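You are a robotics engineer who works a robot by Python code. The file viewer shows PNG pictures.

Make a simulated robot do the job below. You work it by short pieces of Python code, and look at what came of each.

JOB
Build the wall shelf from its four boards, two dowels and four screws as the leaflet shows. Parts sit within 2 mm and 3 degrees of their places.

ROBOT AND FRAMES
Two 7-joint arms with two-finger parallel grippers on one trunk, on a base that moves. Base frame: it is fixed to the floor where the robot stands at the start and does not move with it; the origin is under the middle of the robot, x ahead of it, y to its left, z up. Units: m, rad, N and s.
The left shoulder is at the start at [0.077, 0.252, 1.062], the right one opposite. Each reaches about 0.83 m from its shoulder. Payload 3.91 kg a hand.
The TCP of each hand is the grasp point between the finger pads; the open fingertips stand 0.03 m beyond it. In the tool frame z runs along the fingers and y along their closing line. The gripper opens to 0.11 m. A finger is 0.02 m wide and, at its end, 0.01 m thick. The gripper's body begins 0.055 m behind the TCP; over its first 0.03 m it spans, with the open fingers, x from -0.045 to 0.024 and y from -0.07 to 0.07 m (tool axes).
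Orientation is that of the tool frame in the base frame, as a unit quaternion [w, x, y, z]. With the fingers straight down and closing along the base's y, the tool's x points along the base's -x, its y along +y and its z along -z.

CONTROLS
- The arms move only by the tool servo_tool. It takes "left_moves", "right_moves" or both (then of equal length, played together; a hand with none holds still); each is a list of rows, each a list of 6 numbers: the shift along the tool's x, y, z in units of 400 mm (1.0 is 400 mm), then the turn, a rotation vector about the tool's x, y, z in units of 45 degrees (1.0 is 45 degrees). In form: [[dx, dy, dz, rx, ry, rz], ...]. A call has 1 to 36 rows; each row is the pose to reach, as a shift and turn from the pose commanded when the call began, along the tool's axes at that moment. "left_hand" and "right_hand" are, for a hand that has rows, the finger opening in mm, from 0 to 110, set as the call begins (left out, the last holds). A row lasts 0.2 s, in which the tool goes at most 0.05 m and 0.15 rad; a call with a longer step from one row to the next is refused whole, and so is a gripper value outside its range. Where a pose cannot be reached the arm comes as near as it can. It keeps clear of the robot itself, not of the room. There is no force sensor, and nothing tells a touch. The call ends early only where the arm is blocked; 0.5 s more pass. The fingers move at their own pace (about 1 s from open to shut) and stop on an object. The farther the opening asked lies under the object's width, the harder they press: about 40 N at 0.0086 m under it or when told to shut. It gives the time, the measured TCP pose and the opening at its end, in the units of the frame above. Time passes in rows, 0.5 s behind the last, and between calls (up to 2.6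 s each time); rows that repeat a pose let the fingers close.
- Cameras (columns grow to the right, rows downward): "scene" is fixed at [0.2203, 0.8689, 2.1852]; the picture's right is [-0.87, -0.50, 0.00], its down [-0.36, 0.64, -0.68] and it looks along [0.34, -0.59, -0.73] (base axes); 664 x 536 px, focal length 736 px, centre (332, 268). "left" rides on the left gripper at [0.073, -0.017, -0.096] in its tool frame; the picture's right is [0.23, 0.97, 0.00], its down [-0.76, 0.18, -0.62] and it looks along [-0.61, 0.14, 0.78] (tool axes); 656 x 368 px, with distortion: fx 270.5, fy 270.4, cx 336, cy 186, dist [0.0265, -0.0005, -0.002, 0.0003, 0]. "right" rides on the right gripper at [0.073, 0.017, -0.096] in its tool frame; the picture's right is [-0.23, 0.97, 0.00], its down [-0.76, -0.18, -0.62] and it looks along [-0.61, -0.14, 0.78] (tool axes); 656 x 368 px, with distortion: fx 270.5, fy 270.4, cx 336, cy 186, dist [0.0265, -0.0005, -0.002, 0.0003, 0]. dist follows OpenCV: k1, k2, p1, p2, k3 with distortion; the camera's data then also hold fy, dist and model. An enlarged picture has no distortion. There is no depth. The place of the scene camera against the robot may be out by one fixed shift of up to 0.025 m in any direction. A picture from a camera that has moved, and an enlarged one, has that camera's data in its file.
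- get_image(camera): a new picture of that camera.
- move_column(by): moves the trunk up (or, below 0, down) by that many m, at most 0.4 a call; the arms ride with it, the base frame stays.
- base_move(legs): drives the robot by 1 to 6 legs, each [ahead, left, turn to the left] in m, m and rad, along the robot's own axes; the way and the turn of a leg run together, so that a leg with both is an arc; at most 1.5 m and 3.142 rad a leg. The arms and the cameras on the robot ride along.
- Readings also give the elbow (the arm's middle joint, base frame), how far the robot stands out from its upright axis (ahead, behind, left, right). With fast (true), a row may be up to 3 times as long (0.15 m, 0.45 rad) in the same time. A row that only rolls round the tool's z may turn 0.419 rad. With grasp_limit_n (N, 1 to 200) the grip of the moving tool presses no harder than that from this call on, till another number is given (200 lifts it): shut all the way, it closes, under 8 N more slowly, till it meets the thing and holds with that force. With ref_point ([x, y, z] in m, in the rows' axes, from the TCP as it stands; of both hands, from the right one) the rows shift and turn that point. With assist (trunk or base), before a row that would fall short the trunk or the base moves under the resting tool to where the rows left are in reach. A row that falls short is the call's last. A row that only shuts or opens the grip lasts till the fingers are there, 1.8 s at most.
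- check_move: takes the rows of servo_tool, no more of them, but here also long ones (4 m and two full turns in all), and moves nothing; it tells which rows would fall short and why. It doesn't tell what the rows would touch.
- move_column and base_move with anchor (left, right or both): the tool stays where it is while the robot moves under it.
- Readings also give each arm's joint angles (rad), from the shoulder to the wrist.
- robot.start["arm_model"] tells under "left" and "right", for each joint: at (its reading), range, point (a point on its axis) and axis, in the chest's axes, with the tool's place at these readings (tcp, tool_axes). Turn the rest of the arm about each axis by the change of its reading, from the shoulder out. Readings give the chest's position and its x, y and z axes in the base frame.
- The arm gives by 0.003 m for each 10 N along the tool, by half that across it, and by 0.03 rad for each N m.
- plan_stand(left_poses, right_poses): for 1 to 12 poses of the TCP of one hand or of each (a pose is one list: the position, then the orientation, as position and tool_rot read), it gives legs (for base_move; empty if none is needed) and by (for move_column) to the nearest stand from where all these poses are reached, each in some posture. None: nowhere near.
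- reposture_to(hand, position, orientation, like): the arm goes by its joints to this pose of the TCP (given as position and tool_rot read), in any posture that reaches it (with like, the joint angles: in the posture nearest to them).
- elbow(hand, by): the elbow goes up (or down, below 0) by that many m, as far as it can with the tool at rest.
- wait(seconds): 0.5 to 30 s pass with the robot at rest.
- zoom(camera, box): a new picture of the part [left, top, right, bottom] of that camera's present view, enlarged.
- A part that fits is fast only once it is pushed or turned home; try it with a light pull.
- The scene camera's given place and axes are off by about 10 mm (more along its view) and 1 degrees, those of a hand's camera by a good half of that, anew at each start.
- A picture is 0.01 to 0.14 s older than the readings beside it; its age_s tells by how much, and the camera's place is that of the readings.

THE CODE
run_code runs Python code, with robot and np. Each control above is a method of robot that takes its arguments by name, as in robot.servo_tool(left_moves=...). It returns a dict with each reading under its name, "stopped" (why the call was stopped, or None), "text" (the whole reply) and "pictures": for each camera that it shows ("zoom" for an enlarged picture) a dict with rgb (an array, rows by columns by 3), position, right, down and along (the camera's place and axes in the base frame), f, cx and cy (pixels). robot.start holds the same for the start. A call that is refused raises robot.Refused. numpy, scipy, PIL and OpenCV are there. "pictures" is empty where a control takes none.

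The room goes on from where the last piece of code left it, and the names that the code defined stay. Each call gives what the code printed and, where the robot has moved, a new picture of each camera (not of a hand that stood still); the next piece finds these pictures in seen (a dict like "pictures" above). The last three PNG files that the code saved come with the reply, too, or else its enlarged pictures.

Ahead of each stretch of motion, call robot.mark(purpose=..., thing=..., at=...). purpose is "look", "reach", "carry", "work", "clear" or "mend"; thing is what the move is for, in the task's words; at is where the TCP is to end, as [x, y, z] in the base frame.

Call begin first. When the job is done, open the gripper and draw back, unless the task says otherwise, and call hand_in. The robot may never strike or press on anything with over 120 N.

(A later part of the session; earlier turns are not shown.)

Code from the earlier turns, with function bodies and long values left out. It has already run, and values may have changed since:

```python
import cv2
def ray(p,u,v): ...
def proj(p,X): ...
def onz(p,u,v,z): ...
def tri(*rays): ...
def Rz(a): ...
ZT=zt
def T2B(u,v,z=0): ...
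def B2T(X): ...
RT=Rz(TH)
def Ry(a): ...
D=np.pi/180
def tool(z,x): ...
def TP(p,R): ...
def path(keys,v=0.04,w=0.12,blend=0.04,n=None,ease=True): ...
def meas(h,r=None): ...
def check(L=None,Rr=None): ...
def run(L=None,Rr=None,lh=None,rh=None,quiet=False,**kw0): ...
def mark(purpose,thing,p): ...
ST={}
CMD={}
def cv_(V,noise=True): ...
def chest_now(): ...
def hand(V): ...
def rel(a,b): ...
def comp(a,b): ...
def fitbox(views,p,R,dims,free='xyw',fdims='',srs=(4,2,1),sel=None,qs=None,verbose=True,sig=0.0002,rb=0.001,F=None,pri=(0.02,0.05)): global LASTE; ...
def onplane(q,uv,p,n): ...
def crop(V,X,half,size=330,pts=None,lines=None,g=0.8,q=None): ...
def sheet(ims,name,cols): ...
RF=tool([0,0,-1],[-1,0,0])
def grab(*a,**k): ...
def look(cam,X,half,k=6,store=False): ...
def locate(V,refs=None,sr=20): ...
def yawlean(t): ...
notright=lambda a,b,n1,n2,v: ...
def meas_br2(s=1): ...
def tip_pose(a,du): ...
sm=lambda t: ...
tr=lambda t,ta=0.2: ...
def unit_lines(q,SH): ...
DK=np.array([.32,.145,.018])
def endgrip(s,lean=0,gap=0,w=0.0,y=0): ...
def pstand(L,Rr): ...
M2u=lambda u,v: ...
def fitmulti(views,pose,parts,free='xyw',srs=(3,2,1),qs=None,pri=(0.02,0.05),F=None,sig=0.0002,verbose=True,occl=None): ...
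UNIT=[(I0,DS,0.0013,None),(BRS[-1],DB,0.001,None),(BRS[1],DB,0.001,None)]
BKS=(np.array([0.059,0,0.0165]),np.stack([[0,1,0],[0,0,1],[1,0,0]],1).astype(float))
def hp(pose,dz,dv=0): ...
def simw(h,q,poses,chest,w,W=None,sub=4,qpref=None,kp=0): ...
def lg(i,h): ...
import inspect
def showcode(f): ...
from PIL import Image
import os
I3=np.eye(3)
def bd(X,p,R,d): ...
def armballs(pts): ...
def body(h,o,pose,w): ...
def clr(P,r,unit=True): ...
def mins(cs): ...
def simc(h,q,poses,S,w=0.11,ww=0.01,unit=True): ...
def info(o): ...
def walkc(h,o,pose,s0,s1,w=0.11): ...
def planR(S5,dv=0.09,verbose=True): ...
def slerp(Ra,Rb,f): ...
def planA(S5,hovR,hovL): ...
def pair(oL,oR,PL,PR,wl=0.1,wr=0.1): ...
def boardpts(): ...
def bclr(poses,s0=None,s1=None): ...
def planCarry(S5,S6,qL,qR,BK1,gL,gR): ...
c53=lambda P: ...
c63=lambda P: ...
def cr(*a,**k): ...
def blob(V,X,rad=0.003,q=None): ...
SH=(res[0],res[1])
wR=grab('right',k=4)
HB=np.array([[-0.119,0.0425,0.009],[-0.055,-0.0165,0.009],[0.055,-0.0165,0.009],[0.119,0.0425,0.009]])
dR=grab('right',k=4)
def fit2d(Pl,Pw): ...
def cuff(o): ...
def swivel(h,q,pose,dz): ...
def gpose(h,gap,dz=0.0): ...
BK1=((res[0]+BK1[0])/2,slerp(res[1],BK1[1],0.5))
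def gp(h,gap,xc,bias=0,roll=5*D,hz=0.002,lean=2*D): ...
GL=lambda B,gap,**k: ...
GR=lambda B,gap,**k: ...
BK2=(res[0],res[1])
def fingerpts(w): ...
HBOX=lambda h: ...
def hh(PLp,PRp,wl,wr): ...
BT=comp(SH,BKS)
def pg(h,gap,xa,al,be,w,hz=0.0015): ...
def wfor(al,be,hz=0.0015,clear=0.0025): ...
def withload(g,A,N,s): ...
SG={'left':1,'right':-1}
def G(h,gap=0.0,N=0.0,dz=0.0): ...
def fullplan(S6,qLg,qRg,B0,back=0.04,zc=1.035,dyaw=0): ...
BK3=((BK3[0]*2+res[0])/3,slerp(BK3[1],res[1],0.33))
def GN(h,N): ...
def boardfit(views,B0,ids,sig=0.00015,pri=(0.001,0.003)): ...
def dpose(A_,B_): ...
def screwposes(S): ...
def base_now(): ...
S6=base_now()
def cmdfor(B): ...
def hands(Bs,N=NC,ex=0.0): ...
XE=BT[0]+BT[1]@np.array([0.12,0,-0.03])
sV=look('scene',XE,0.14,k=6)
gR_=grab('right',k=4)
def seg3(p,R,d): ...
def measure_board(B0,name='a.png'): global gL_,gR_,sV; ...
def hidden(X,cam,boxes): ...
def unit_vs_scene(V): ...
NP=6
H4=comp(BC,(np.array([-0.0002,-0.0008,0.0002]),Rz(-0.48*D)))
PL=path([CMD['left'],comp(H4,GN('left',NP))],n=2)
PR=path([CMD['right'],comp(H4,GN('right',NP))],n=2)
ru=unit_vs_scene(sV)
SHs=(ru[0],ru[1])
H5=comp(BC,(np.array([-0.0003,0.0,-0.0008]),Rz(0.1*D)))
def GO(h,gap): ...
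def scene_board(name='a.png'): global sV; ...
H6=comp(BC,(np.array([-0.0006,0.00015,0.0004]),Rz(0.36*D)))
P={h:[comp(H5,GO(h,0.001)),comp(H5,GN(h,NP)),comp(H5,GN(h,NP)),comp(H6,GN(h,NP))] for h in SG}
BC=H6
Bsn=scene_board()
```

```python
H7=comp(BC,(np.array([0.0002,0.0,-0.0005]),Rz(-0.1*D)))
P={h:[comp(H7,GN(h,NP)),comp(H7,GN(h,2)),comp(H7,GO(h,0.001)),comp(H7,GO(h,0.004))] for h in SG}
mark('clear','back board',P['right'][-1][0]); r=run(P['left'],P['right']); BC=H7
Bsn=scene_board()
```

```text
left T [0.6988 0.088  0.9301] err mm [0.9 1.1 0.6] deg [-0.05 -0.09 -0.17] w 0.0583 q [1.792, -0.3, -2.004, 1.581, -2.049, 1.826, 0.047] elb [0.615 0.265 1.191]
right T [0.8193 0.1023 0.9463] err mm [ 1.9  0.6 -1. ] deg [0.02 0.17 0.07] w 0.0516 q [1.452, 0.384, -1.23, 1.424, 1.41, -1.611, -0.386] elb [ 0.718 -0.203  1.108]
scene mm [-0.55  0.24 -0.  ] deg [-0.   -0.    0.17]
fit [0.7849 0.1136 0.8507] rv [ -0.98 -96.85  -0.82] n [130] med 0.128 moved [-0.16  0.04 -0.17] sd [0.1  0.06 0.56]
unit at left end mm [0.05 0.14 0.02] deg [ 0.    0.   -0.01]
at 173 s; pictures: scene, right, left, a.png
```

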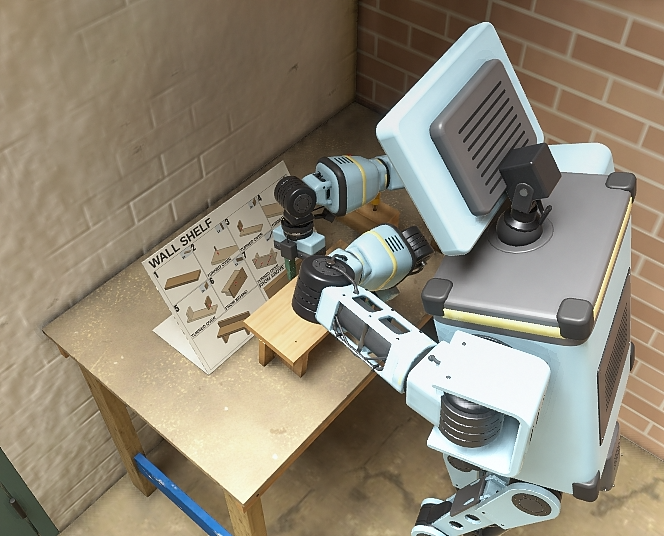

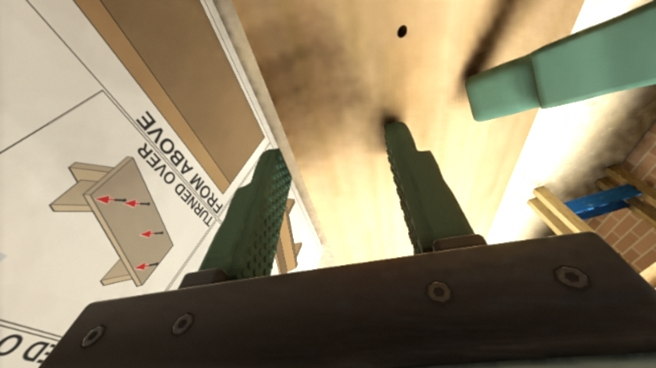

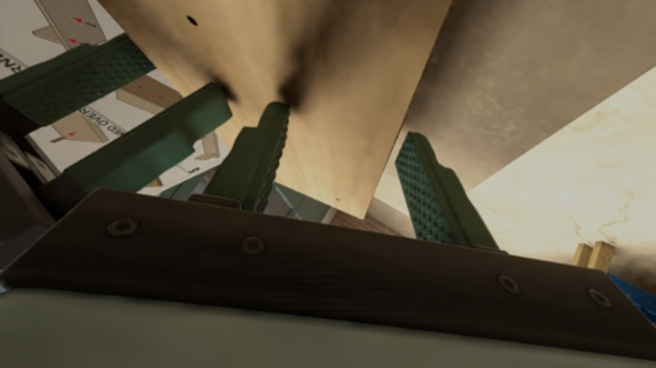

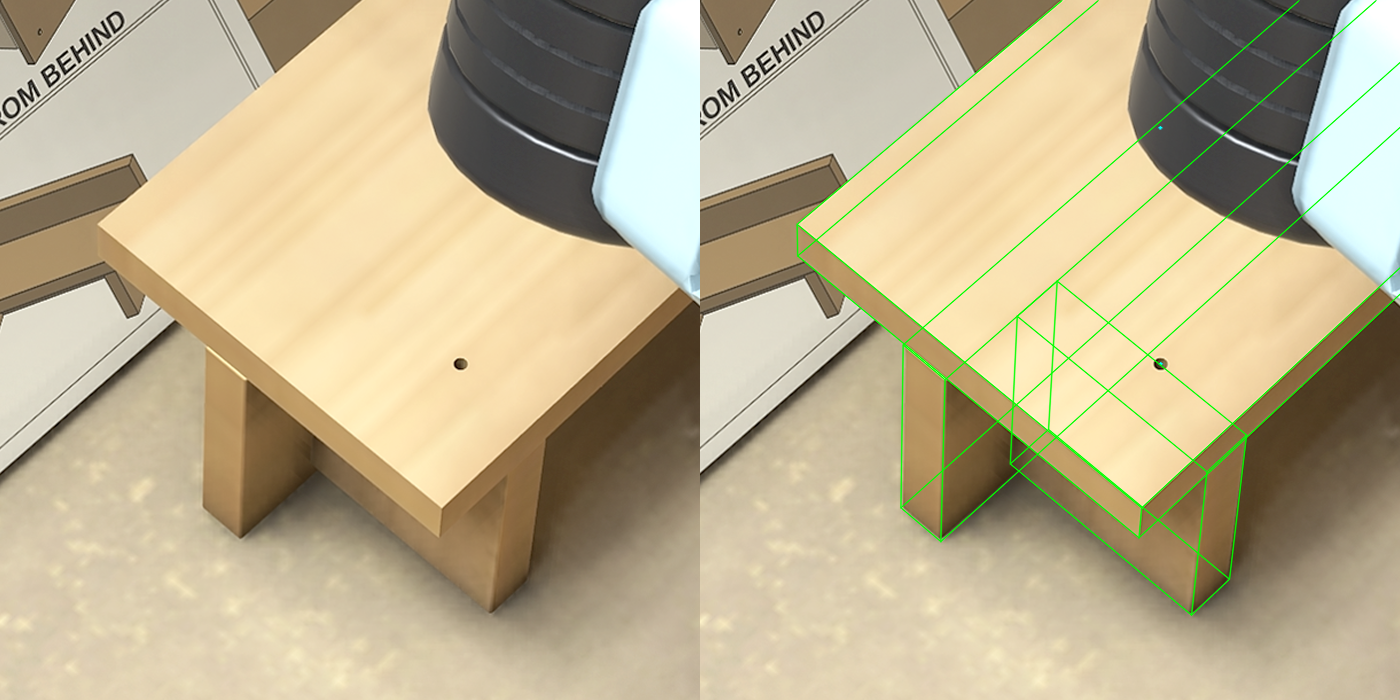

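```python
BB=Bsn
def watch(xt,h,pitch=55*D,y=0.013):
    z=np.array([-np.sin(pitch),0,-np.cos(pitch)]); x=np.array([np.cos(pitch),0,-np.sin(pitch)]); R=tool(z,x)
    return comp(BB,(np.array([xt,y,0.009+h])-R@np.array([0.01,0,0.03]),R))
WP=watch(0.20,0.010)
SCV=[-0.287,-0.332,-0.377,-0.422]
n_=BB[1][:,2]; yb=BB[1][:,1]; xb=BB[1][:,0]
pl,Rl=CMD['left']; pr,Rr_=CMD['right']
mL=comp(BB,(np.array([0.12,0.09,0.11]),Rz(90*D)@RF))
KL=[CMD['left'],(pl+0.035*n_+0.012*yb,Rl),mL,(WP[0]+0.04*n_,slerp(mL[1],WP[1],0.85)),WP]
RH=TP((0.6945,SCV[0],0.905),RF)
KR=[CMD['right'],(pr+0.04*n_-0.006*yb,Rr_),TP((0.74,-0.10,1.0),RT.T@slerp(Rr_,RH[1],0.5)),TP((0.6945,SCV[0]+0.02,0.95),RF),RH]
qL=np.array(ST['left_joint angles']); qR=np.array(ST['right_joint angles'])
PL=path(KL,w=0.135); PR=path(KR,w=0.135); print(len(PL),len(PR))
PR=path(KR,n=max(len(PR),len(PL)-6)); PR=PR+[PR[-1]]*(len(PL)-len(PR))
UNIT5=UNIT+[(rel(SH,BB),DK,0.0,None)]
def uclr(h,o,P,w):
    out=[]
    for a,p in zip(o,P):
        X,r_=body(h,a,p,w); out.append(min((bd(X@RT.T,*comp(SH,l),d)-r_).min() for l,d,_,_ in UNIT5))
    return np.round(out,3)
oL,c=simc('left',qL,PL,S6,0.11,ww=0); print(info(oL),c); print(uclr('left',oL,PL,0.058))
oR,c=simc('right',qR,PR,S6,0.052,ww=0); print(info(oR),c); print(uclr('right',oR,PR,0.052))
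print(pair(oL,oR,PL,PR,0.058,0.052)); print(check(PL,PR))
```

```text
30 17
q [ 1.2   0.78 -1.06  1.48 -1.09  1.21  1.65] elb [0.439 0.569 1.079] reach 0.514 err 0.0000 limmargin 0.10 {'block': 0.198, 'rack': 0.254, 'screws': 0.255, 'yel': 0.22, 'red': 0.286, 'leaf': 0.105, 'wall': 0.535, 'unit': 0.036}
[0.007 0.021 0.028 0.031 0.034 0.037 0.04  0.043 0.046 0.049 0.052 0.056 0.06  0.064 0.069 0.069 0.065 0.062 0.059 0.058 0.058 0.058 0.059 0.058 0.058 0.059
 0.059 0.048 0.042 0.039]
q [ 1.04  1.58 -1.21  2.23  1.29 -1.21  0.93] elb [ 0.502 -0.498  1.212] reach 0.524 err 0.0000 limmargin 0.21 {'block': 0.1, 'rack': 0.052, 'screws': 0.03, 'yel': 0.062, 'red': 0.138, 'leaf': 0.061, 'wall': 0.054, 'unit': 0.027}
[0.005 0.015 0.027 0.028 0.03  0.032 0.035 0.038 0.041 0.048 0.06  0.064 0.068 0.075 0.085 0.097 0.112 0.128 0.145 0.159 0.17  0.174 0.176 0.177 0.177 0.177
 0.177 0.177 0.177 0.177]
[0.033 0.04  0.037 0.025 0.02  0.011 0.008 0.012 0.031 0.066 0.111 0.155 0.181 0.211 0.241 0.273 0.304 0.332 0.358 0.364 0.364 0.364 0.364 0.364 0.364 0.364
 0.364 0.364 0.364 0.364]
every row is in reach
at 173 s; pictures: scene
```

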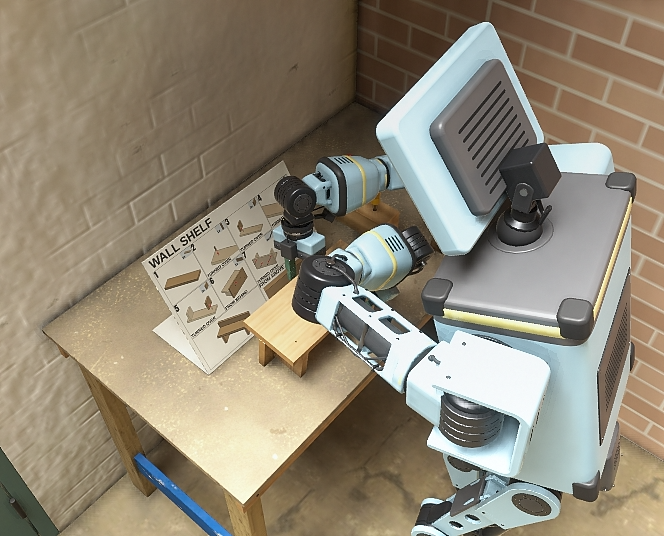

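```python
KR=[CMD['right'],(pr+0.045*n_-0.012*yb,Rr_),TP((0.79,-0.06,1.01),RT.T@slerp(Rr_,RH[1],0.3)),TP((0.70,SCV[0]+0.03,0.96),RT.T@slerp(Rr_,RH[1],0.9)),RH]
PL=path(KL,n=29); PR=path(KR,n=29)
oL,c=simc('left',qL,PL,S6,0.058,ww=0); print(info(oL),c,uclr('left',oL,PL,0.058)[:4])
oR,c=simc('right',qR,PR,S6,0.052,ww=0); print(info(oR),c,uclr('right',oR,PR,0.052)[:4])
pr_=pair(oL,oR,PL,PR,0.058,0.052); print(pr_); t=check(PL,PR); print(t)
if t.startswith('every') and pr_.min()>0.02 and c['yel']>0.02:
    mark('reach','screw',RH[0]); r=run(PL,PR)
```

```text
q [ 1.2   0.78 -1.06  1.48 -1.09  1.21  1.65] elb [0.439 0.569 1.079] reach 0.514 err 0.0000 limmargin 0.10 {'block': 0.199, 'rack': 0.255, 'screws': 0.256, 'yel': 0.22, 'red': 0.287, 'leaf': 0.124, 'wall': 0.535, 'unit': 0.04} [0.008 0.023 0.029 0.032]
q [ 1.04  1.58 -1.22  2.23  1.29 -1.21  0.93] elb [ 0.502 -0.498  1.212] reach 0.525 err 0.0000 limmargin 0.23 {'block': 0.09, 'rack': 0.052, 'screws': 0.03, 'yel': 0.048, 'red': 0.115, 'leaf': 0.06, 'wall': 0.054, 'unit': 0.025} [0.005 0.012 0.028 0.036]
[0.034 0.043 0.045 0.04  0.035 0.026 0.021 0.022 0.045 0.076 0.115 0.155 0.177 0.199 0.222 0.244 0.269 0.289 0.31  0.334 0.361 0.364 0.364 0.364 0.364 0.364
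 0.364 0.364 0.364]
every row is in reach
left T [0.7488 0.3335 0.9511] err mm [2.  0.8 1.5] deg [-0.15 -0.22  0.  ] w 0.0583 q [1.389, 0.826, -1.361, 1.491, -0.899, 1.077, 1.573] elb [0.451 0.588 1.116]
right T [ 0.6965 -0.2892  0.9033] err mm [ 2.  -2.2 -1.7] deg [0.   0.   0.16] w 0.0516 q [1.007, 1.597, -1.185, 2.211, 1.299, -1.194, 0.902] elb [ 0.498 -0.493  1.215]
at 179 s; pictures: scene, right, left
```

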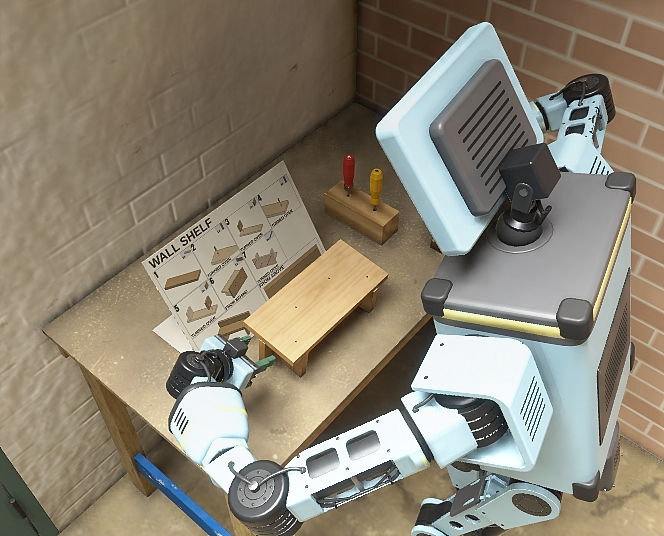

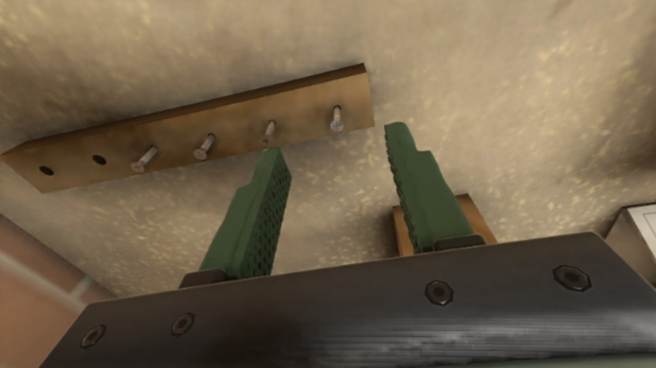

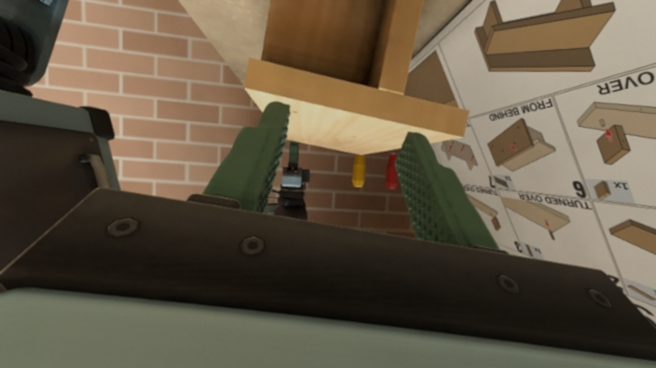

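```python
sA=look('scene',BT[0]-[0,0,0.03],0.2,k=6); sB=look('scene',BT[0]+BT[1]@[-0.12,0,-0.03],0.14,k=6)
res=fitbox([sA],BB[0],BB[1],DK,free='xyw',rb=0.0,srs=(2,1),F=BT[1],verbose=False); BB=(res[0],res[1]); print('board',dpose(BB,BT)); Bsn=BB
ru=unit_vs_scene(sA); SHs=(ru[0],ru[1]); print('unit',dpose(comp(SHs,BKS),BT)); print('board vs unit',dpose(BB,comp(SHs,BKS)))
HW=[]
for hb in HB:
    X=BB[0]+BB[1]@hb; Y=onplane(cv_(sA),blob(sA,X,0.003),X,BB[1][:,2]); HW.append(X); print(((Y-X)@BB[1]*1e3).round(2))
kR=grab('right',k=6); locate(kR); hand(kR)
ims=[cr(kR,T2B(0.694,v,0.835),0.018,400) for v in SCV]+[cr(wR,T2B(0.694,v,0.835),0.018,400) for v in SCV[:2]]+[cr(dR,T2B(0.694,v,0.835),0.018,400) for v in SCV[1:3]]
sheet(ims,'a.png',4)
Image.fromarray(cr(sA,BT[0]-[0,0,0.03],0.19,1100)).save('b.png')
```

```text
board mm [-0.5   0.17 -0.  ] deg [-0.    0.    0.23]
fit [0.7847 0.1138 0.8507] rv [ -0.96 -96.85  -0.81] n [175] med 0.11 moved [-0.29  0.19  0.09] sd [0.05 0.06 0.25]
unit mm [0.18 0.3  0.04] deg [-0. -0.  0.]
board vs unit mm [-0.68 -0.13 -0.04] deg [0.   0.   0.22]
[ 0.37 -0.03 -0.  ]
[ 0.13  0.01 -0.  ]
[ 0.05 -0.02 -0.  ]
[ 0.09  0.   -0.  ]
view 81 right ref 0 matches 86 inl 79 rms mm 0.135 mean shift mm [-0.1078 -0.3694]
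view 81 few matches 3
located [ 0.4  0.3 -1.   0.4  0.5 -0.1]
tcp fit [ 0.6965 -0.2889  0.904 ] fit-cmd mm [ 1.95 -1.91 -1.02] cam-cmd [ 2.18 -2.47 -1.96] read-cmd [ 1.97 -2.2  -1.7 ] rot fit-cmd deg [0.05 0.08 0.26]
at 179 s; pictures: a.png, b.png
```

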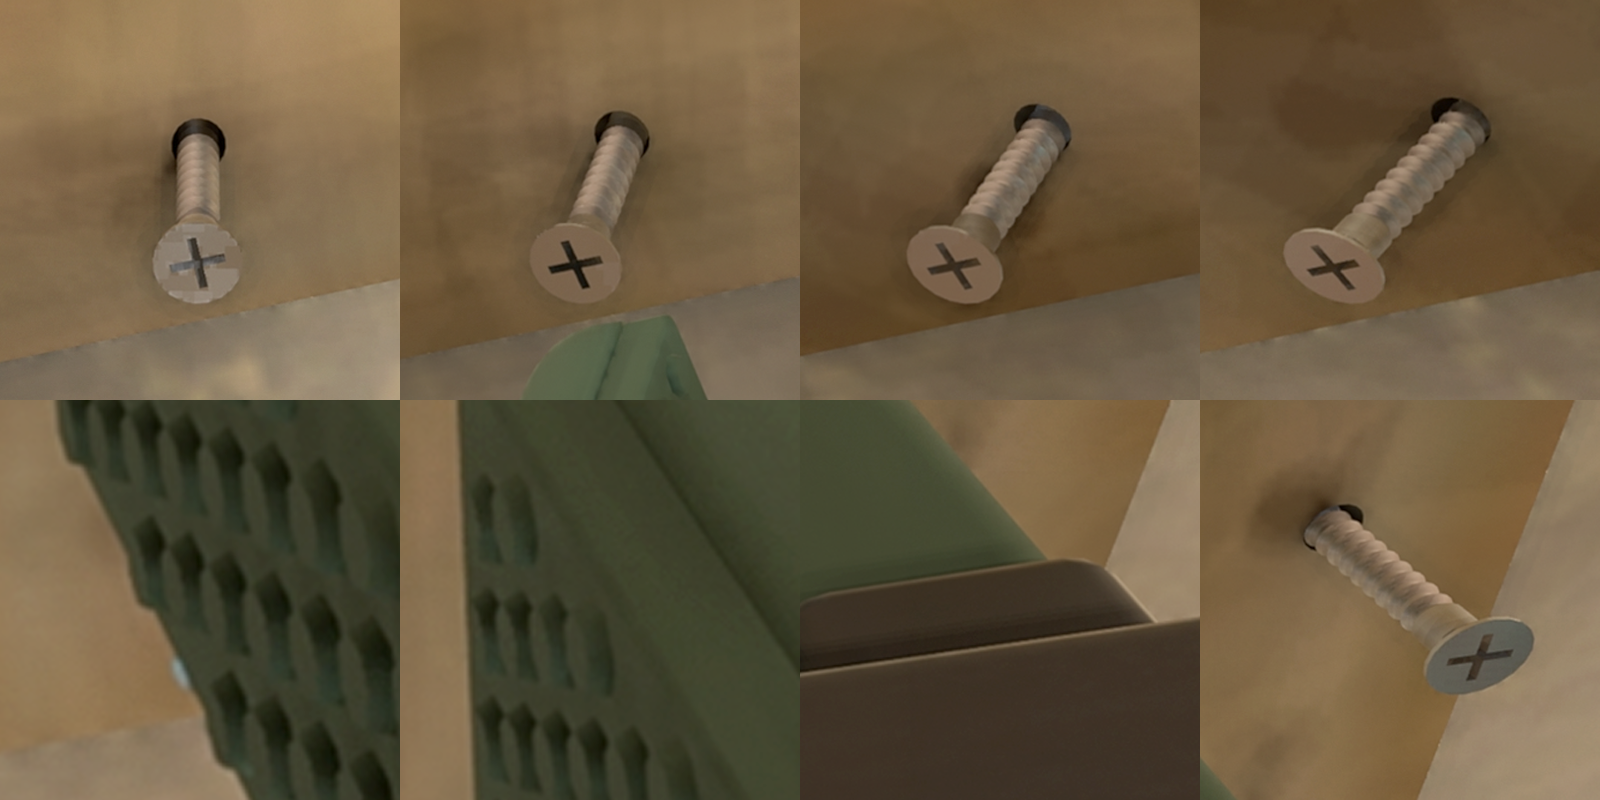

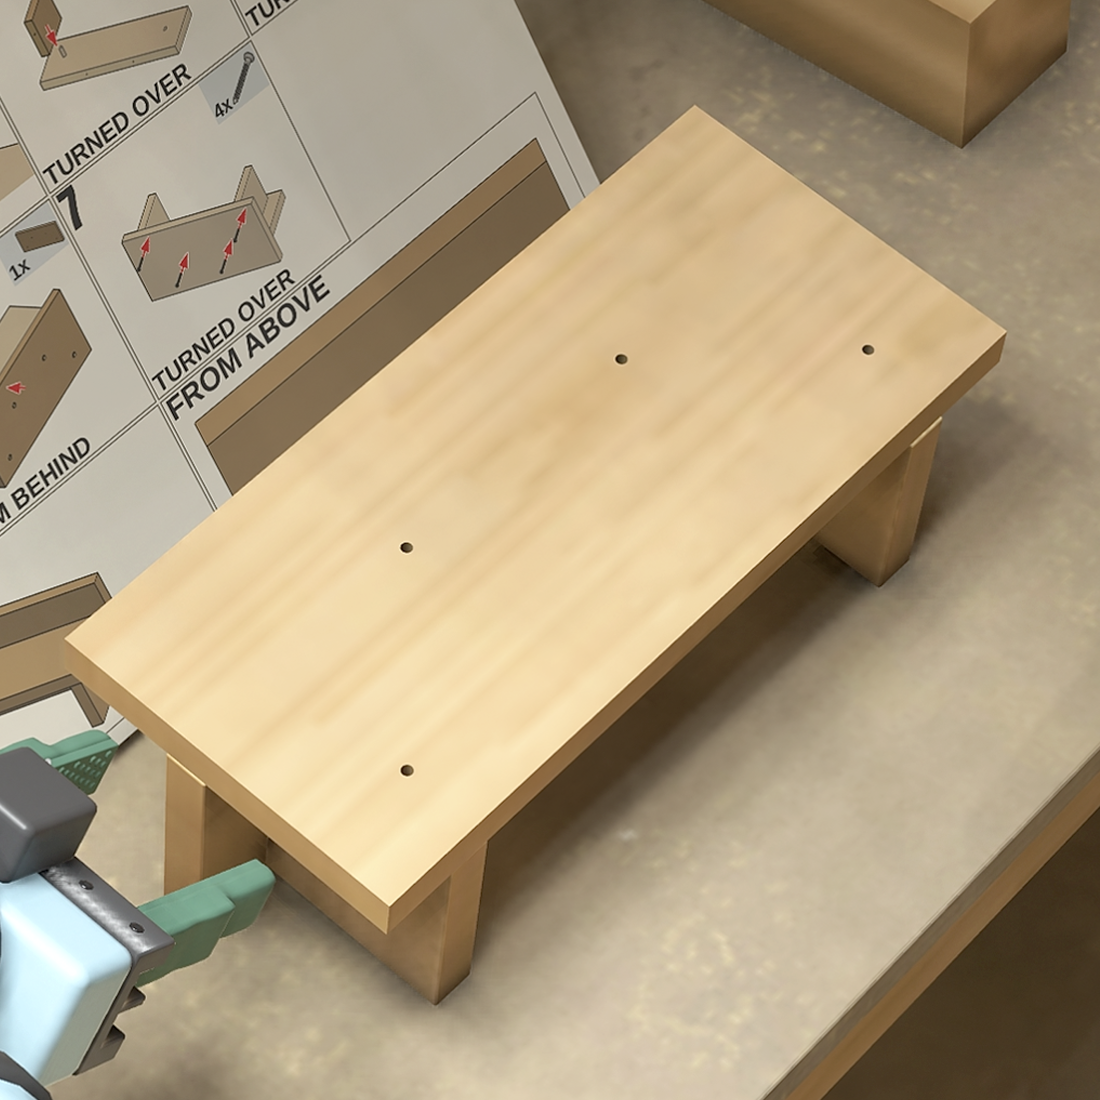

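```python
p,R=meas('left'); V=look('scene',p-0.08*R[:,2],0.15,k=5)
pts=[p+R@np.array(a) for a in ([0.073,-0.017,-0.096],[0,0,0],[-0.045,0.07,-0.055],[-0.045,-0.07,-0.055],[-0.073,0,-0.096],[0,0,-0.19])]
Image.fromarray(cr(V,p-0.08*R[:,2],0.14,900,pts=pts)).save('a.png')
print((R.T@RT).round(2)); print([B2T(x).round(3) for x in pts])
q=cv_(grab('left',k=1)); print(B2T(q['position']))
```

```text
[[ 0.11  0.57 -0.81]
 [ 0.99 -0.02  0.12]
 [ 0.06 -0.82 -0.57]]
[array([0.734, 0.454, 0.944]), array([0.749, 0.333, 0.951]), array([0.81 , 0.352, 1.028]), array([0.671, 0.354, 1.01 ]), array([0.735, 0.371, 1.065]), array([0.738, 0.49 , 1.059])]
[0.7312 0.448  0.9504]
at 179 s; pictures: a.png
```

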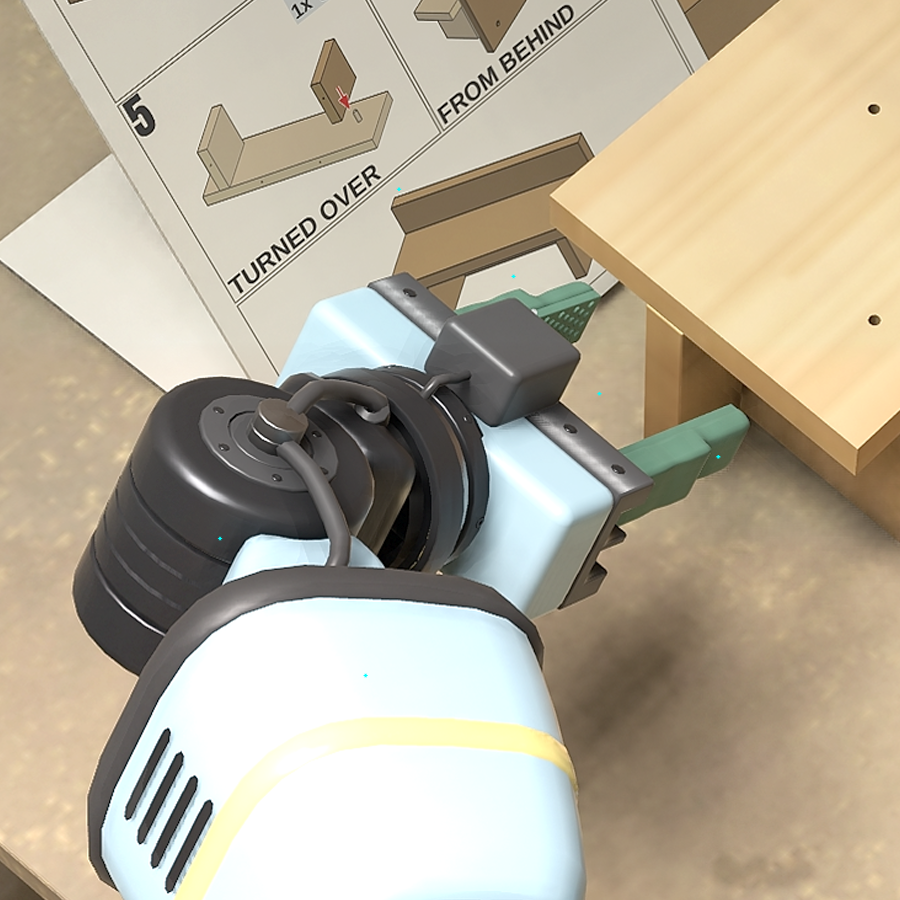

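```python
def cpix(V,X,half,size,xy):
    im,f=crop(V,X,half,size); return f
f=cpix(kR,T2B(0.694,SCV[0],0.835),0.018,400,None); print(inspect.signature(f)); 
try: print(f((196,263)))
except Exception as e: print('e',e); print(f(196,263))
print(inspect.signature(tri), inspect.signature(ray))
```

```text
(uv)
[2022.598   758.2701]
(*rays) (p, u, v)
at 179 s; pictures: none, as the robot has not moved
```

```python
heads=[(197,263),(176,264),(155,266),(134,266)]; holes_=[(199,143),(222,135),(243,128),(261,121)]
q=cv_(kR)
f3=cpix(dR,T2B(0.694,SCV[2],0.835),0.018,400,None); uv3=f3((279,257))
fk=[cpix(kR,T2B(0.694,v,0.835),0.018,400,None) for v in SCV]
uvk=fk[2](heads[2]); t_=tri(ray(q,*uvk),ray(cv_(dR),*uv3)); print(t_)
ZH=0.8445
SCH=[];SCB=[]
for f,h_,b_ in zip(fk,heads,holes_):
    H=onz(q,*f(h_),ZH); B_=onz(q,*f(b_),0.8226); SCH.append(H); SCB.append(B_); print(B2T(H).round(4),B2T(B_).round(4),((H-B_)@RT*1e3).round(2))
# head diameter
a=onz(q,*fk[0]((152,263)),ZH); b=onz(q,*fk[0]((241,263)),ZH); print(np.linalg.norm(a-b))
a=onz(q,*fk[0]((176,180)),0.832); b=onz(q,*fk[0]((220,180)),0.832); print(np.linalg.norm(a-b))
a=onz(q,*fk[0]((172,143)),0.8226); b=onz(q,*fk[0]((226,143)),0.8226); print(np.linalg.norm(a-b))
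```

```text
(array([ 0.6201, -0.4904,  0.845 ]), [0.0003, 0.0003])
[ 0.6955 -0.2876  0.8445] [ 0.6937 -0.287   0.8226] [ 1.82 -0.61 21.9 ]
[ 0.6952 -0.3327  0.8445] [ 0.6934 -0.3321  0.8226] [ 1.75 -0.57 21.9 ]
[ 0.6949 -0.3779  0.8445] [ 0.6932 -0.3772  0.8226] [ 1.72 -0.62 21.9 ]
[ 0.6945 -0.423   0.8445] [ 0.6929 -0.4224  0.8226] [ 1.58 -0.54 21.9 ]
0.007701678712556132
0.004006606648054593
0.005135920021879839
at 179 s; pictures: none, as the robot has not moved
```

```python
X=BK1[0]+BK1[1]@HB[1]
Bd=(T2B(0.8828,-0.4196,0.8089),RT@Rz(-4.74*D)); X=Bd[0]+Bd[1]@HB[1]
ring=lambda c,r,R=I3:[c+R@np.array([r*np.cos(a),r*np.sin(a),0]) for a in np.linspace(0,2*np.pi,12,endpoint=False)]
Xc=onz(cv_(dR),*blob(dR,X,0.004),ZT+0.018)
im1=cr(dR,Xc,0.005,500,pts=ring(Xc,0.002)+ring(Xc,0.0025))
X2=onplane(cv_(gR_),blob(gR_,BT[0]+BT[1]@HB[1],0.005),BT[0]+BT[1]@HB[1],BT[1][:,2])
im2=cr(gR_,X2,0.005,500,pts=ring(X2,0.002,BT[1])+ring(X2,0.0025,BT[1]))
im3=cr(kR,(SCH[3]+SCB[3])/2,0.013,500,pts=ring(SCB[3]*0.6+SCH[3]*0.4,0.002))
sheet([im1,im2,im3],'a.png',3)
```

```text
at 179 s; pictures: a.png
```

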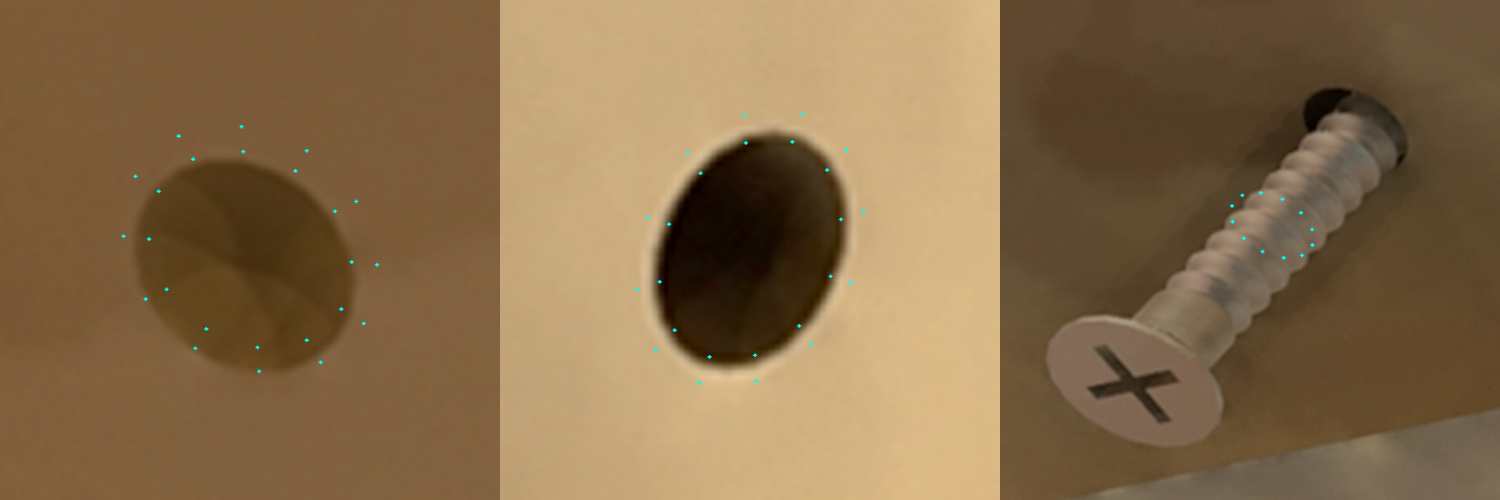

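```python
z=robot.zoom(camera='left',box=[478,105,568,185])['pictures']['zoom']['rgb']
z2=robot.zoom(camera='scene',box=[210,255,262,305])['pictures']['zoom']['rgb']
Image.fromarray(z[::-1,::-1]).resize((z.shape[1]*2,z.shape[0]*2),Image.LANCZOS).save('a.png'); Image.fromarray(z2).save('b.png')
```

```text
at 179 s; pictures: a.png, b.png
```

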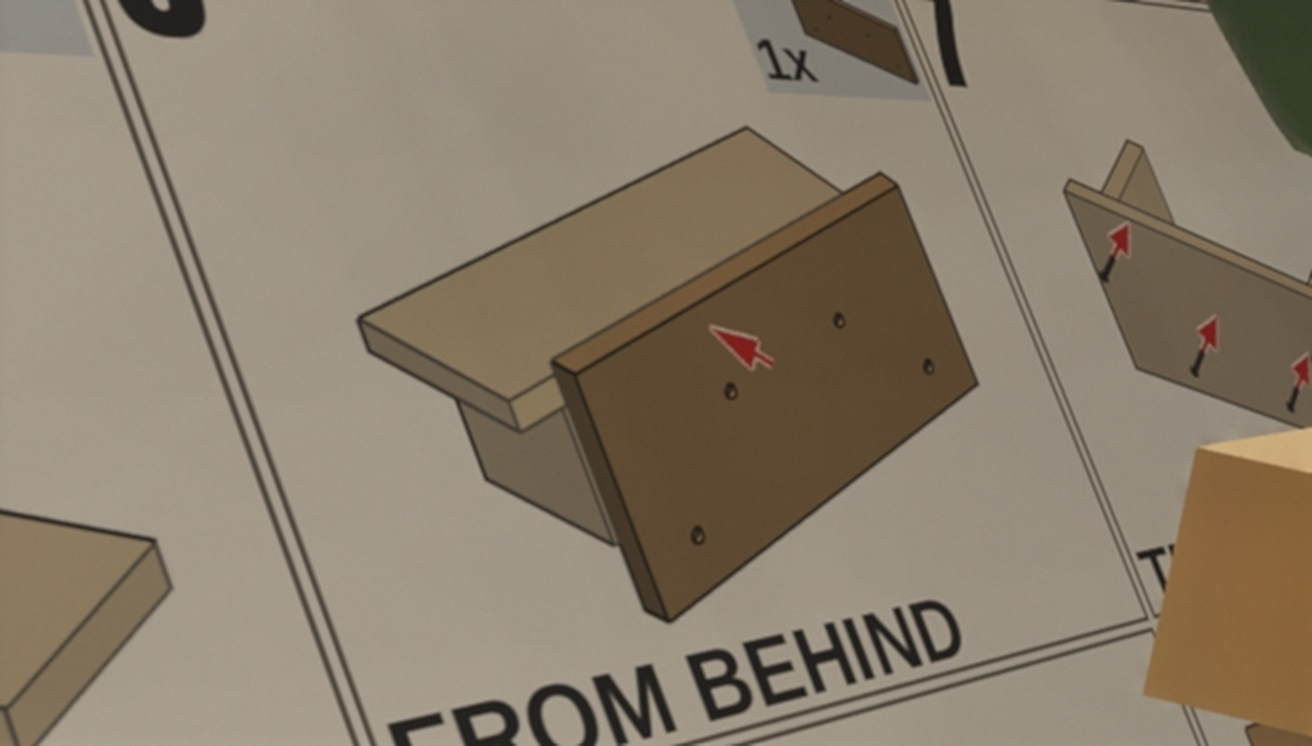

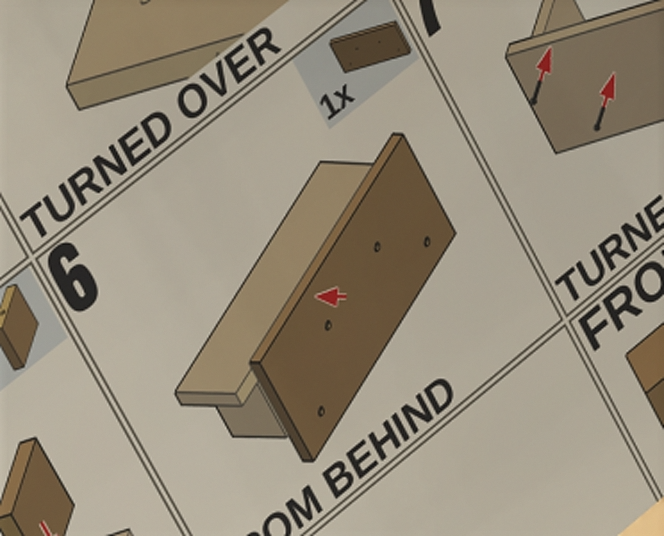

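```python
fs=sorted(os.listdir('pics'),key=lambda s:int(s.split('_')[0]) if s[0].isdigit() else 0); print(len(fs),fs[:3],fs[-3:])
im=Image.open('pics/'+fs[-3]); print(im.info)
zs=[]
for box in ([519,150,535,159],[500,130,530,147]):
    z=robot.zoom(camera='left',box=box)['pictures']['zoom']['rgb']; zs.append(z[::-1,::-1])
z=robot.zoom(camera='left',box=[480,115,550,175])['pictures']['zoom']['rgb'][::-1,::-1]
Image.fromarray(np.vstack(zs)).save('a.png')
```

```text
3842 ['000_scene.png', '000_left.json', '000_left.png'] ['1927_zoom.png', '1928_zoom.json', '1928_zoom.png']
{}
at 179 s; pictures: a.png
```

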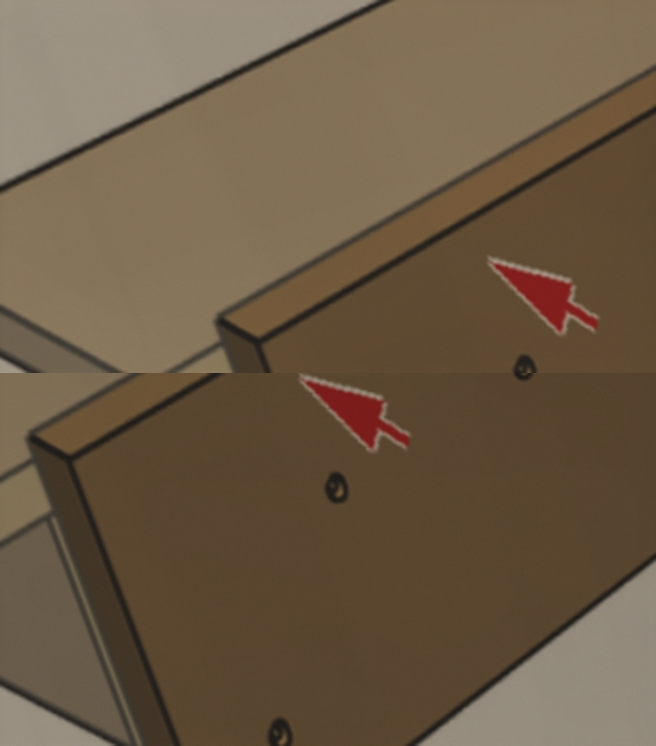

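```python
import json
print(open('pics/1928_zoom.json').read()[:600])
Bs1=(T2B(0.8825,-0.4197,0.8089),RT@Rz(-4.8*D))
cands=[]
for f in fs:
    if f.endswith('zoom.json') and 1117<int(f.split('_')[0])<1420:
        j=json.load(open('pics/'+f)); q={k:(np.array(v) if isinstance(v,list) else v) for k,v in j.items()}
        if 'position' not in q: continue
        for Bk,nm in ((Bs1,'1'),(BK2,'2'),(BK3,'3')):
            for i in (0,1):
                X=Bk[0]+Bk[1]@HB[i]; uv=proj(q,X)[0]; d=X-q['position']; an=np.degrees(np.arccos(-d[2]/np.linalg.norm(d)))
                if 40<uv[0]<616 and 40<uv[1]<330 and an<16 and d@q['along']>0: cands.append((f,nm,i,round(an,1),uv.round(0)))
for c in cands: print(c)
```

```text
{"position": [0.2203, 0.8689, 2.1852], "right": [-0.8678, -0.4969, 0.0], "down": [-0.3647, 0.6369, -0.6792], "along": [0.3375, -0.5894, -0.7339], "f": 7893.4, "cx": 1361.1, "cy": 139.4, "age_s": 0.026}
('1166_zoom.json', '1', 0, np.float64(15.5), array([558., 269.]))
('1171_zoom.json', '1', 0, np.float64(15.5), array([ 68., 267.]))
('1281_zoom.json', '1', 0, np.float64(14.4), array([131., 276.]))
('1331_zoom.json', '1', 0, np.float64(15.0), array([547.,  79.]))
('1336_zoom.json', '1', 0, np.float64(15.0), array([56., 76.]))
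at 179 s; pictures: none, as the robot has not moved
```

```python
ims=[]
def loadz(f):
    j=json.load(open('pics/'+f+'_zoom.json')); q={k:(np.array(v) if isinstance(v,list) else v) for k,v in j.items()}
    return q,np.array(Image.open('pics/'+f+'_zoom.png').convert('RGB'))
lst=[('1166',Bs1,0),('1281',BK2,0),('1331',BK3,0)]
for n in range(1195,1262):
    try: q,im=loadz(str(n))
    except Exception: continue
    X=Bs1[0]+Bs1[1]@HB[0]+[0,0,0.009]; uv=proj(q,X)[0]; d=X-q['position']; an=np.degrees(np.arccos(-d[2]/np.linalg.norm(d)))
    if 40<uv[0]<616 and 40<uv[1]<330 and an<22 and len(lst)<4: lst.append((str(n),(Bs1[0]+[0,0,0.009],Bs1[1]),0))
for f,Bk,i in lst:
    q,im=loadz(f); X=Bk[0]+Bk[1]@HB[i]; uv=proj(q,X)[0]; d=X-q['position']; print(f,np.degrees(np.arccos(-d[2]/np.linalg.norm(d))))
    x0,y0=int(uv[0])-45,int(uv[1])-45; s=im[max(y0,0):y0+90,max(x0,0):x0+90].astype(float)
    s=np.clip((s-s.min())/(s.max()-s.min()),0,1)**0.7*255
    ims.append(cv2.resize(s.astype(np.uint8),(400,400),interpolation=cv2.INTER_CUBIC))
sheet(ims,'a.png',len(ims))
```

```text
1166 15.543573436192487
1281 17.507135340739875
1331 16.830820115225315
1222 20.284102378522725
at 179 s; pictures: a.png
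```

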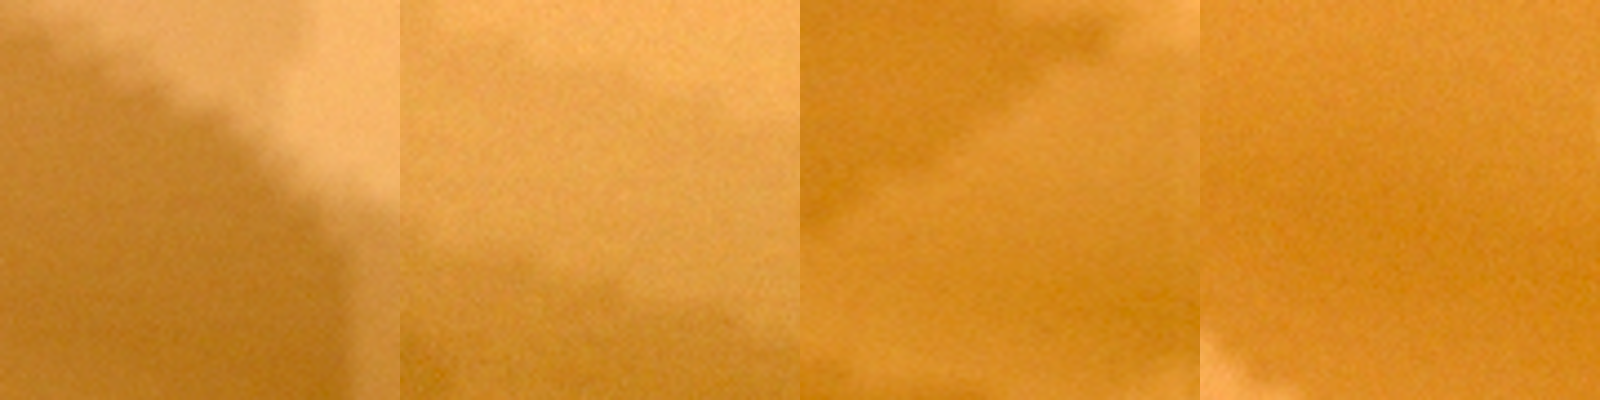

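```python
ims=[]
for n0,n1,Bk in ((1150,1182,Bs1),(1205,1235,(Bs1[0]+[0,0,0.0085],Bs1[1])),(1265,1291,BK2),(1315,1345,BK3)):
    for n in range(n0,n1):
        try: q,im=loadz(str(n))
        except Exception: continue
        if B2T(q['position'])[1]<-0.46: continue
        V=dict(q,cam='left',rgb=im); qc=cv_(V); X=Bk[0]+Bk[1]@HB[0]; uv=proj(qc,X)[0]
        if 45<uv[0]<610 and 45<uv[1]<325:
            uv=blob(V,X,0.003); d=onz(qc,*uv,X[2])-qc['position']; an=np.degrees(np.arccos(-d[2]/np.linalg.norm(d))); print(n,round(an,1),(-d[:2]@RT[:2,:2]).round(4),'see-through up to length',round(4.4/np.tan(an*D),1))
            x0,y0=int(uv[0])-40,int(uv[1])-40; s=im[max(y0,0):y0+80,max(x0,0):x0+80].astype(float)
            s=np.clip((s-s.min())/(s.max()-s.min()),0,1)**0.7*255
            ims.append(cv2.resize(s.astype(np.uint8),(400,400),interpolation=cv2.INTER_CUBIC)); break
sheet(ims,'a.png',len(ims))
```

```text
1171 13.6 [ 0.0201 -0.0187] see-through up to length 18.1
1221 17.1 [ 0.0212 -0.0268] see-through up to length 14.3
1281 18.2 [ 0.0382 -0.0073] see-through up to length 13.4
1335 16.1 [ 0.0372 -0.0177] see-through up to length 15.3
at 179 s; pictures: a.png
```

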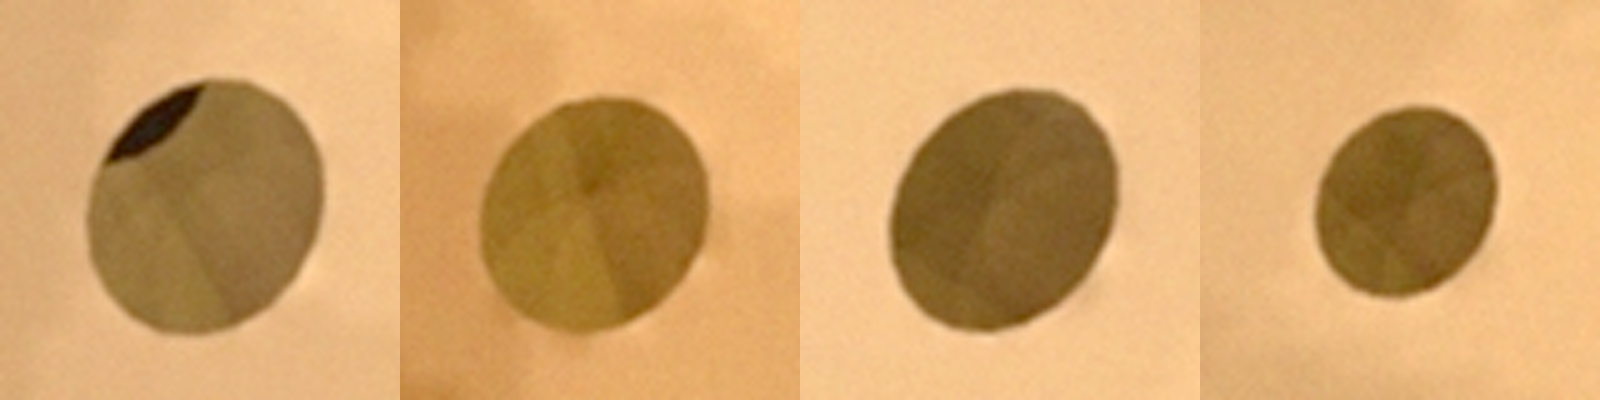

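```python
qL=np.array(ST['left_joint angles']); qR=np.array(ST['right_joint angles'])
oRs=simw('right',qR,[CMD['right']],chest_now(),0.0)[0]
def flipplan(cs,dr,lift=0.19,verbose=True):
    g=(np.array([0,0.032,0]),tool([0,-1,0],[cs,0,0]))
    pre=comp(BB,(g[0]+[0,0.085,0],g[1]))
    mid=comp(BB,(np.array([0.15,0.125,0.035]),I3)); mid=(mid[0],slerp(CMD['left'][1],pre[1],0.55))
    A=path([CMD['left'],mid,pre],w=0.13); A2=path([pre,comp(BB,g)],v=0.03)
    up=(BB[0]+[0,0,lift],BB[1])
    Bs=path([BB,(BB[0]+0.02*BB[1][:,2],BB[1]),up],v=0.04)+[(up[0],up[1]@Ry(dr*a)) for a in np.linspace(0,np.pi,13)[1:]]
    Bs+=path([Bs[-1],(BB[0],Bs[-1][1])],v=0.04)
    P=A+A2+[comp(b,g) for b in Bs]
    o,c=simc('left',qL,P,S6,0.05,ww=0)
    if verbose:
        k=len(A+A2); print(cs,dr,'grip',info(o[:k]),'\n   end',info(o[k:]),'q7',[round(a[0][6],2) for a in o[k::5]],'q6max',max(abs(a[0][5]) for a in o).round(2),'\n  ',c,uclr('left',o[:len(A)],A,0.058).min())
    return A,A2,Bs,g,P
for cs in (1,-1):
    for dr in (1,-1):
        A,A2,Bs,g,P=flipplan(cs,dr)
        print('  ',check(P[1::2][:35]+[P[-1]],None)[:300])
```

```text
1 1 grip q [-0.04 -0.33 -0.46  1.69 -2.85 -0.21  0.85] elb [0.241 0.176 0.92 ] reach 0.505 err 0.0169 limmargin 0.00 
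   end q [ 0.27  0.06 -0.91  1.69 -1.65 -0.66  3.  ] elb [0.299 0.309 0.889] reach 0.470 err 0.1257 limmargin 0.00 q7 [np.float64(0.84), np.float64(0.59), np.float64(1.62), np.float64(2.93), np.float64(3.0), np.float64(3.0)] q6max 1.04 
   {'block': 0.262, 'rack': 0.29, 'screws': 0.305, 'yel': 0.305, 'red': 0.351, 'leaf': 0.12, 'wall': 0.634, 'unit': 0.008} 0.011
   left hand would fall short: row 23, 24 (row 23: joint 7 at its end (1 is at the shoulder); short by 0.013 m and 0.017 rad; the last pose is in reach with the trunk moved by -0.05 m; with assist the robot looks for a place from which the rows are in reach)
1 -1 grip q [-0.04 -0.33 -0.46  1.69 -2.85 -0.21  0.85] elb [0.241 0.176 0.92 ] reach 0.505 err 0.0169 limmargin 0.00 
   end q [-0.04 -0.32 -0.47  1.69 -2.79 -0.21 -2.35] elb [0.241 0.179 0.918] reach 0.470 err 0.0889 limmargin 0.00 q7 [np.float64(0.84), np.float64(0.59), np.float64(-0.45), np.float64(-1.76), np.float64(-2.53), np.float64(-2.35)] q6max 1.04 
   {'block': 0.262, 'rack': 0.29, 'screws': 0.305, 'yel': 0.305, 'red': 0.351, 'leaf': 0.12, 'wall': 0.642, 'unit': 0.008} 0.011
   every row is in reach
-1 1 grip q [-0.05 -0.34 -0.45  1.69  0.2   0.2   0.93] elb [0.24  0.172 0.922] reach 0.512 err 0.0000 limmargin 0.06 
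   end q [ 0.27  0.06 -0.91  1.69  1.49  0.66  3.  ] elb [0.3   0.309 0.889] reach 0.470 err 0.1257 limmargin 0.00 q7 [np.float64(0.92), np.float64(1.18), np.float64(2.59), np.float64(3.0), np.float64(3.0), np.float64(3.0)] q6max 1.07 
   {'block': 0.262, 'rack': 0.29, 'screws': 0.305, 'yel': 0.305, 'red': 0.351, 'leaf': 0.12, 'wall': 0.642, 'unit': 0.008} -0.003
   left hand would fall short: row 26, 27 (row 26: joint 7 at its end (1 is at the shoulder); short by 0.02 m and 0.0 rad; another posture of the arm reaches the last pose; with assist the robot looks for a place from which the rows are in reach)
-1 -1 grip q [-0.05 -0.34 -0.45  1.69  0.2   0.2   0.93] elb [0.24  0.172 0.922] reach 0.512 err 0.0000 limmargin 0.06 
   end q [ 0.56  0.21 -1.26  1.69 -1.38 -1.01  0.07] elb [0.371 0.374 0.907] reach 0.470 err 0.0459 limmargin 0.00 q7 [np.float64(0.92), np.float64(1.18), np.float64(1.0), np.float64(0.05), np.float64(-0.47), np.float64(0.07)] q6max 1.16 
   {'block': 0.262, 'rack': 0.29, 'screws': 0.305, 'yel': 0.305, 'red': 0.351, 'leaf': 0.12, 'wall': 0.634, 'unit': 0.008} -0.003
   every row is in reach
at 179 s; pictures: scene
```

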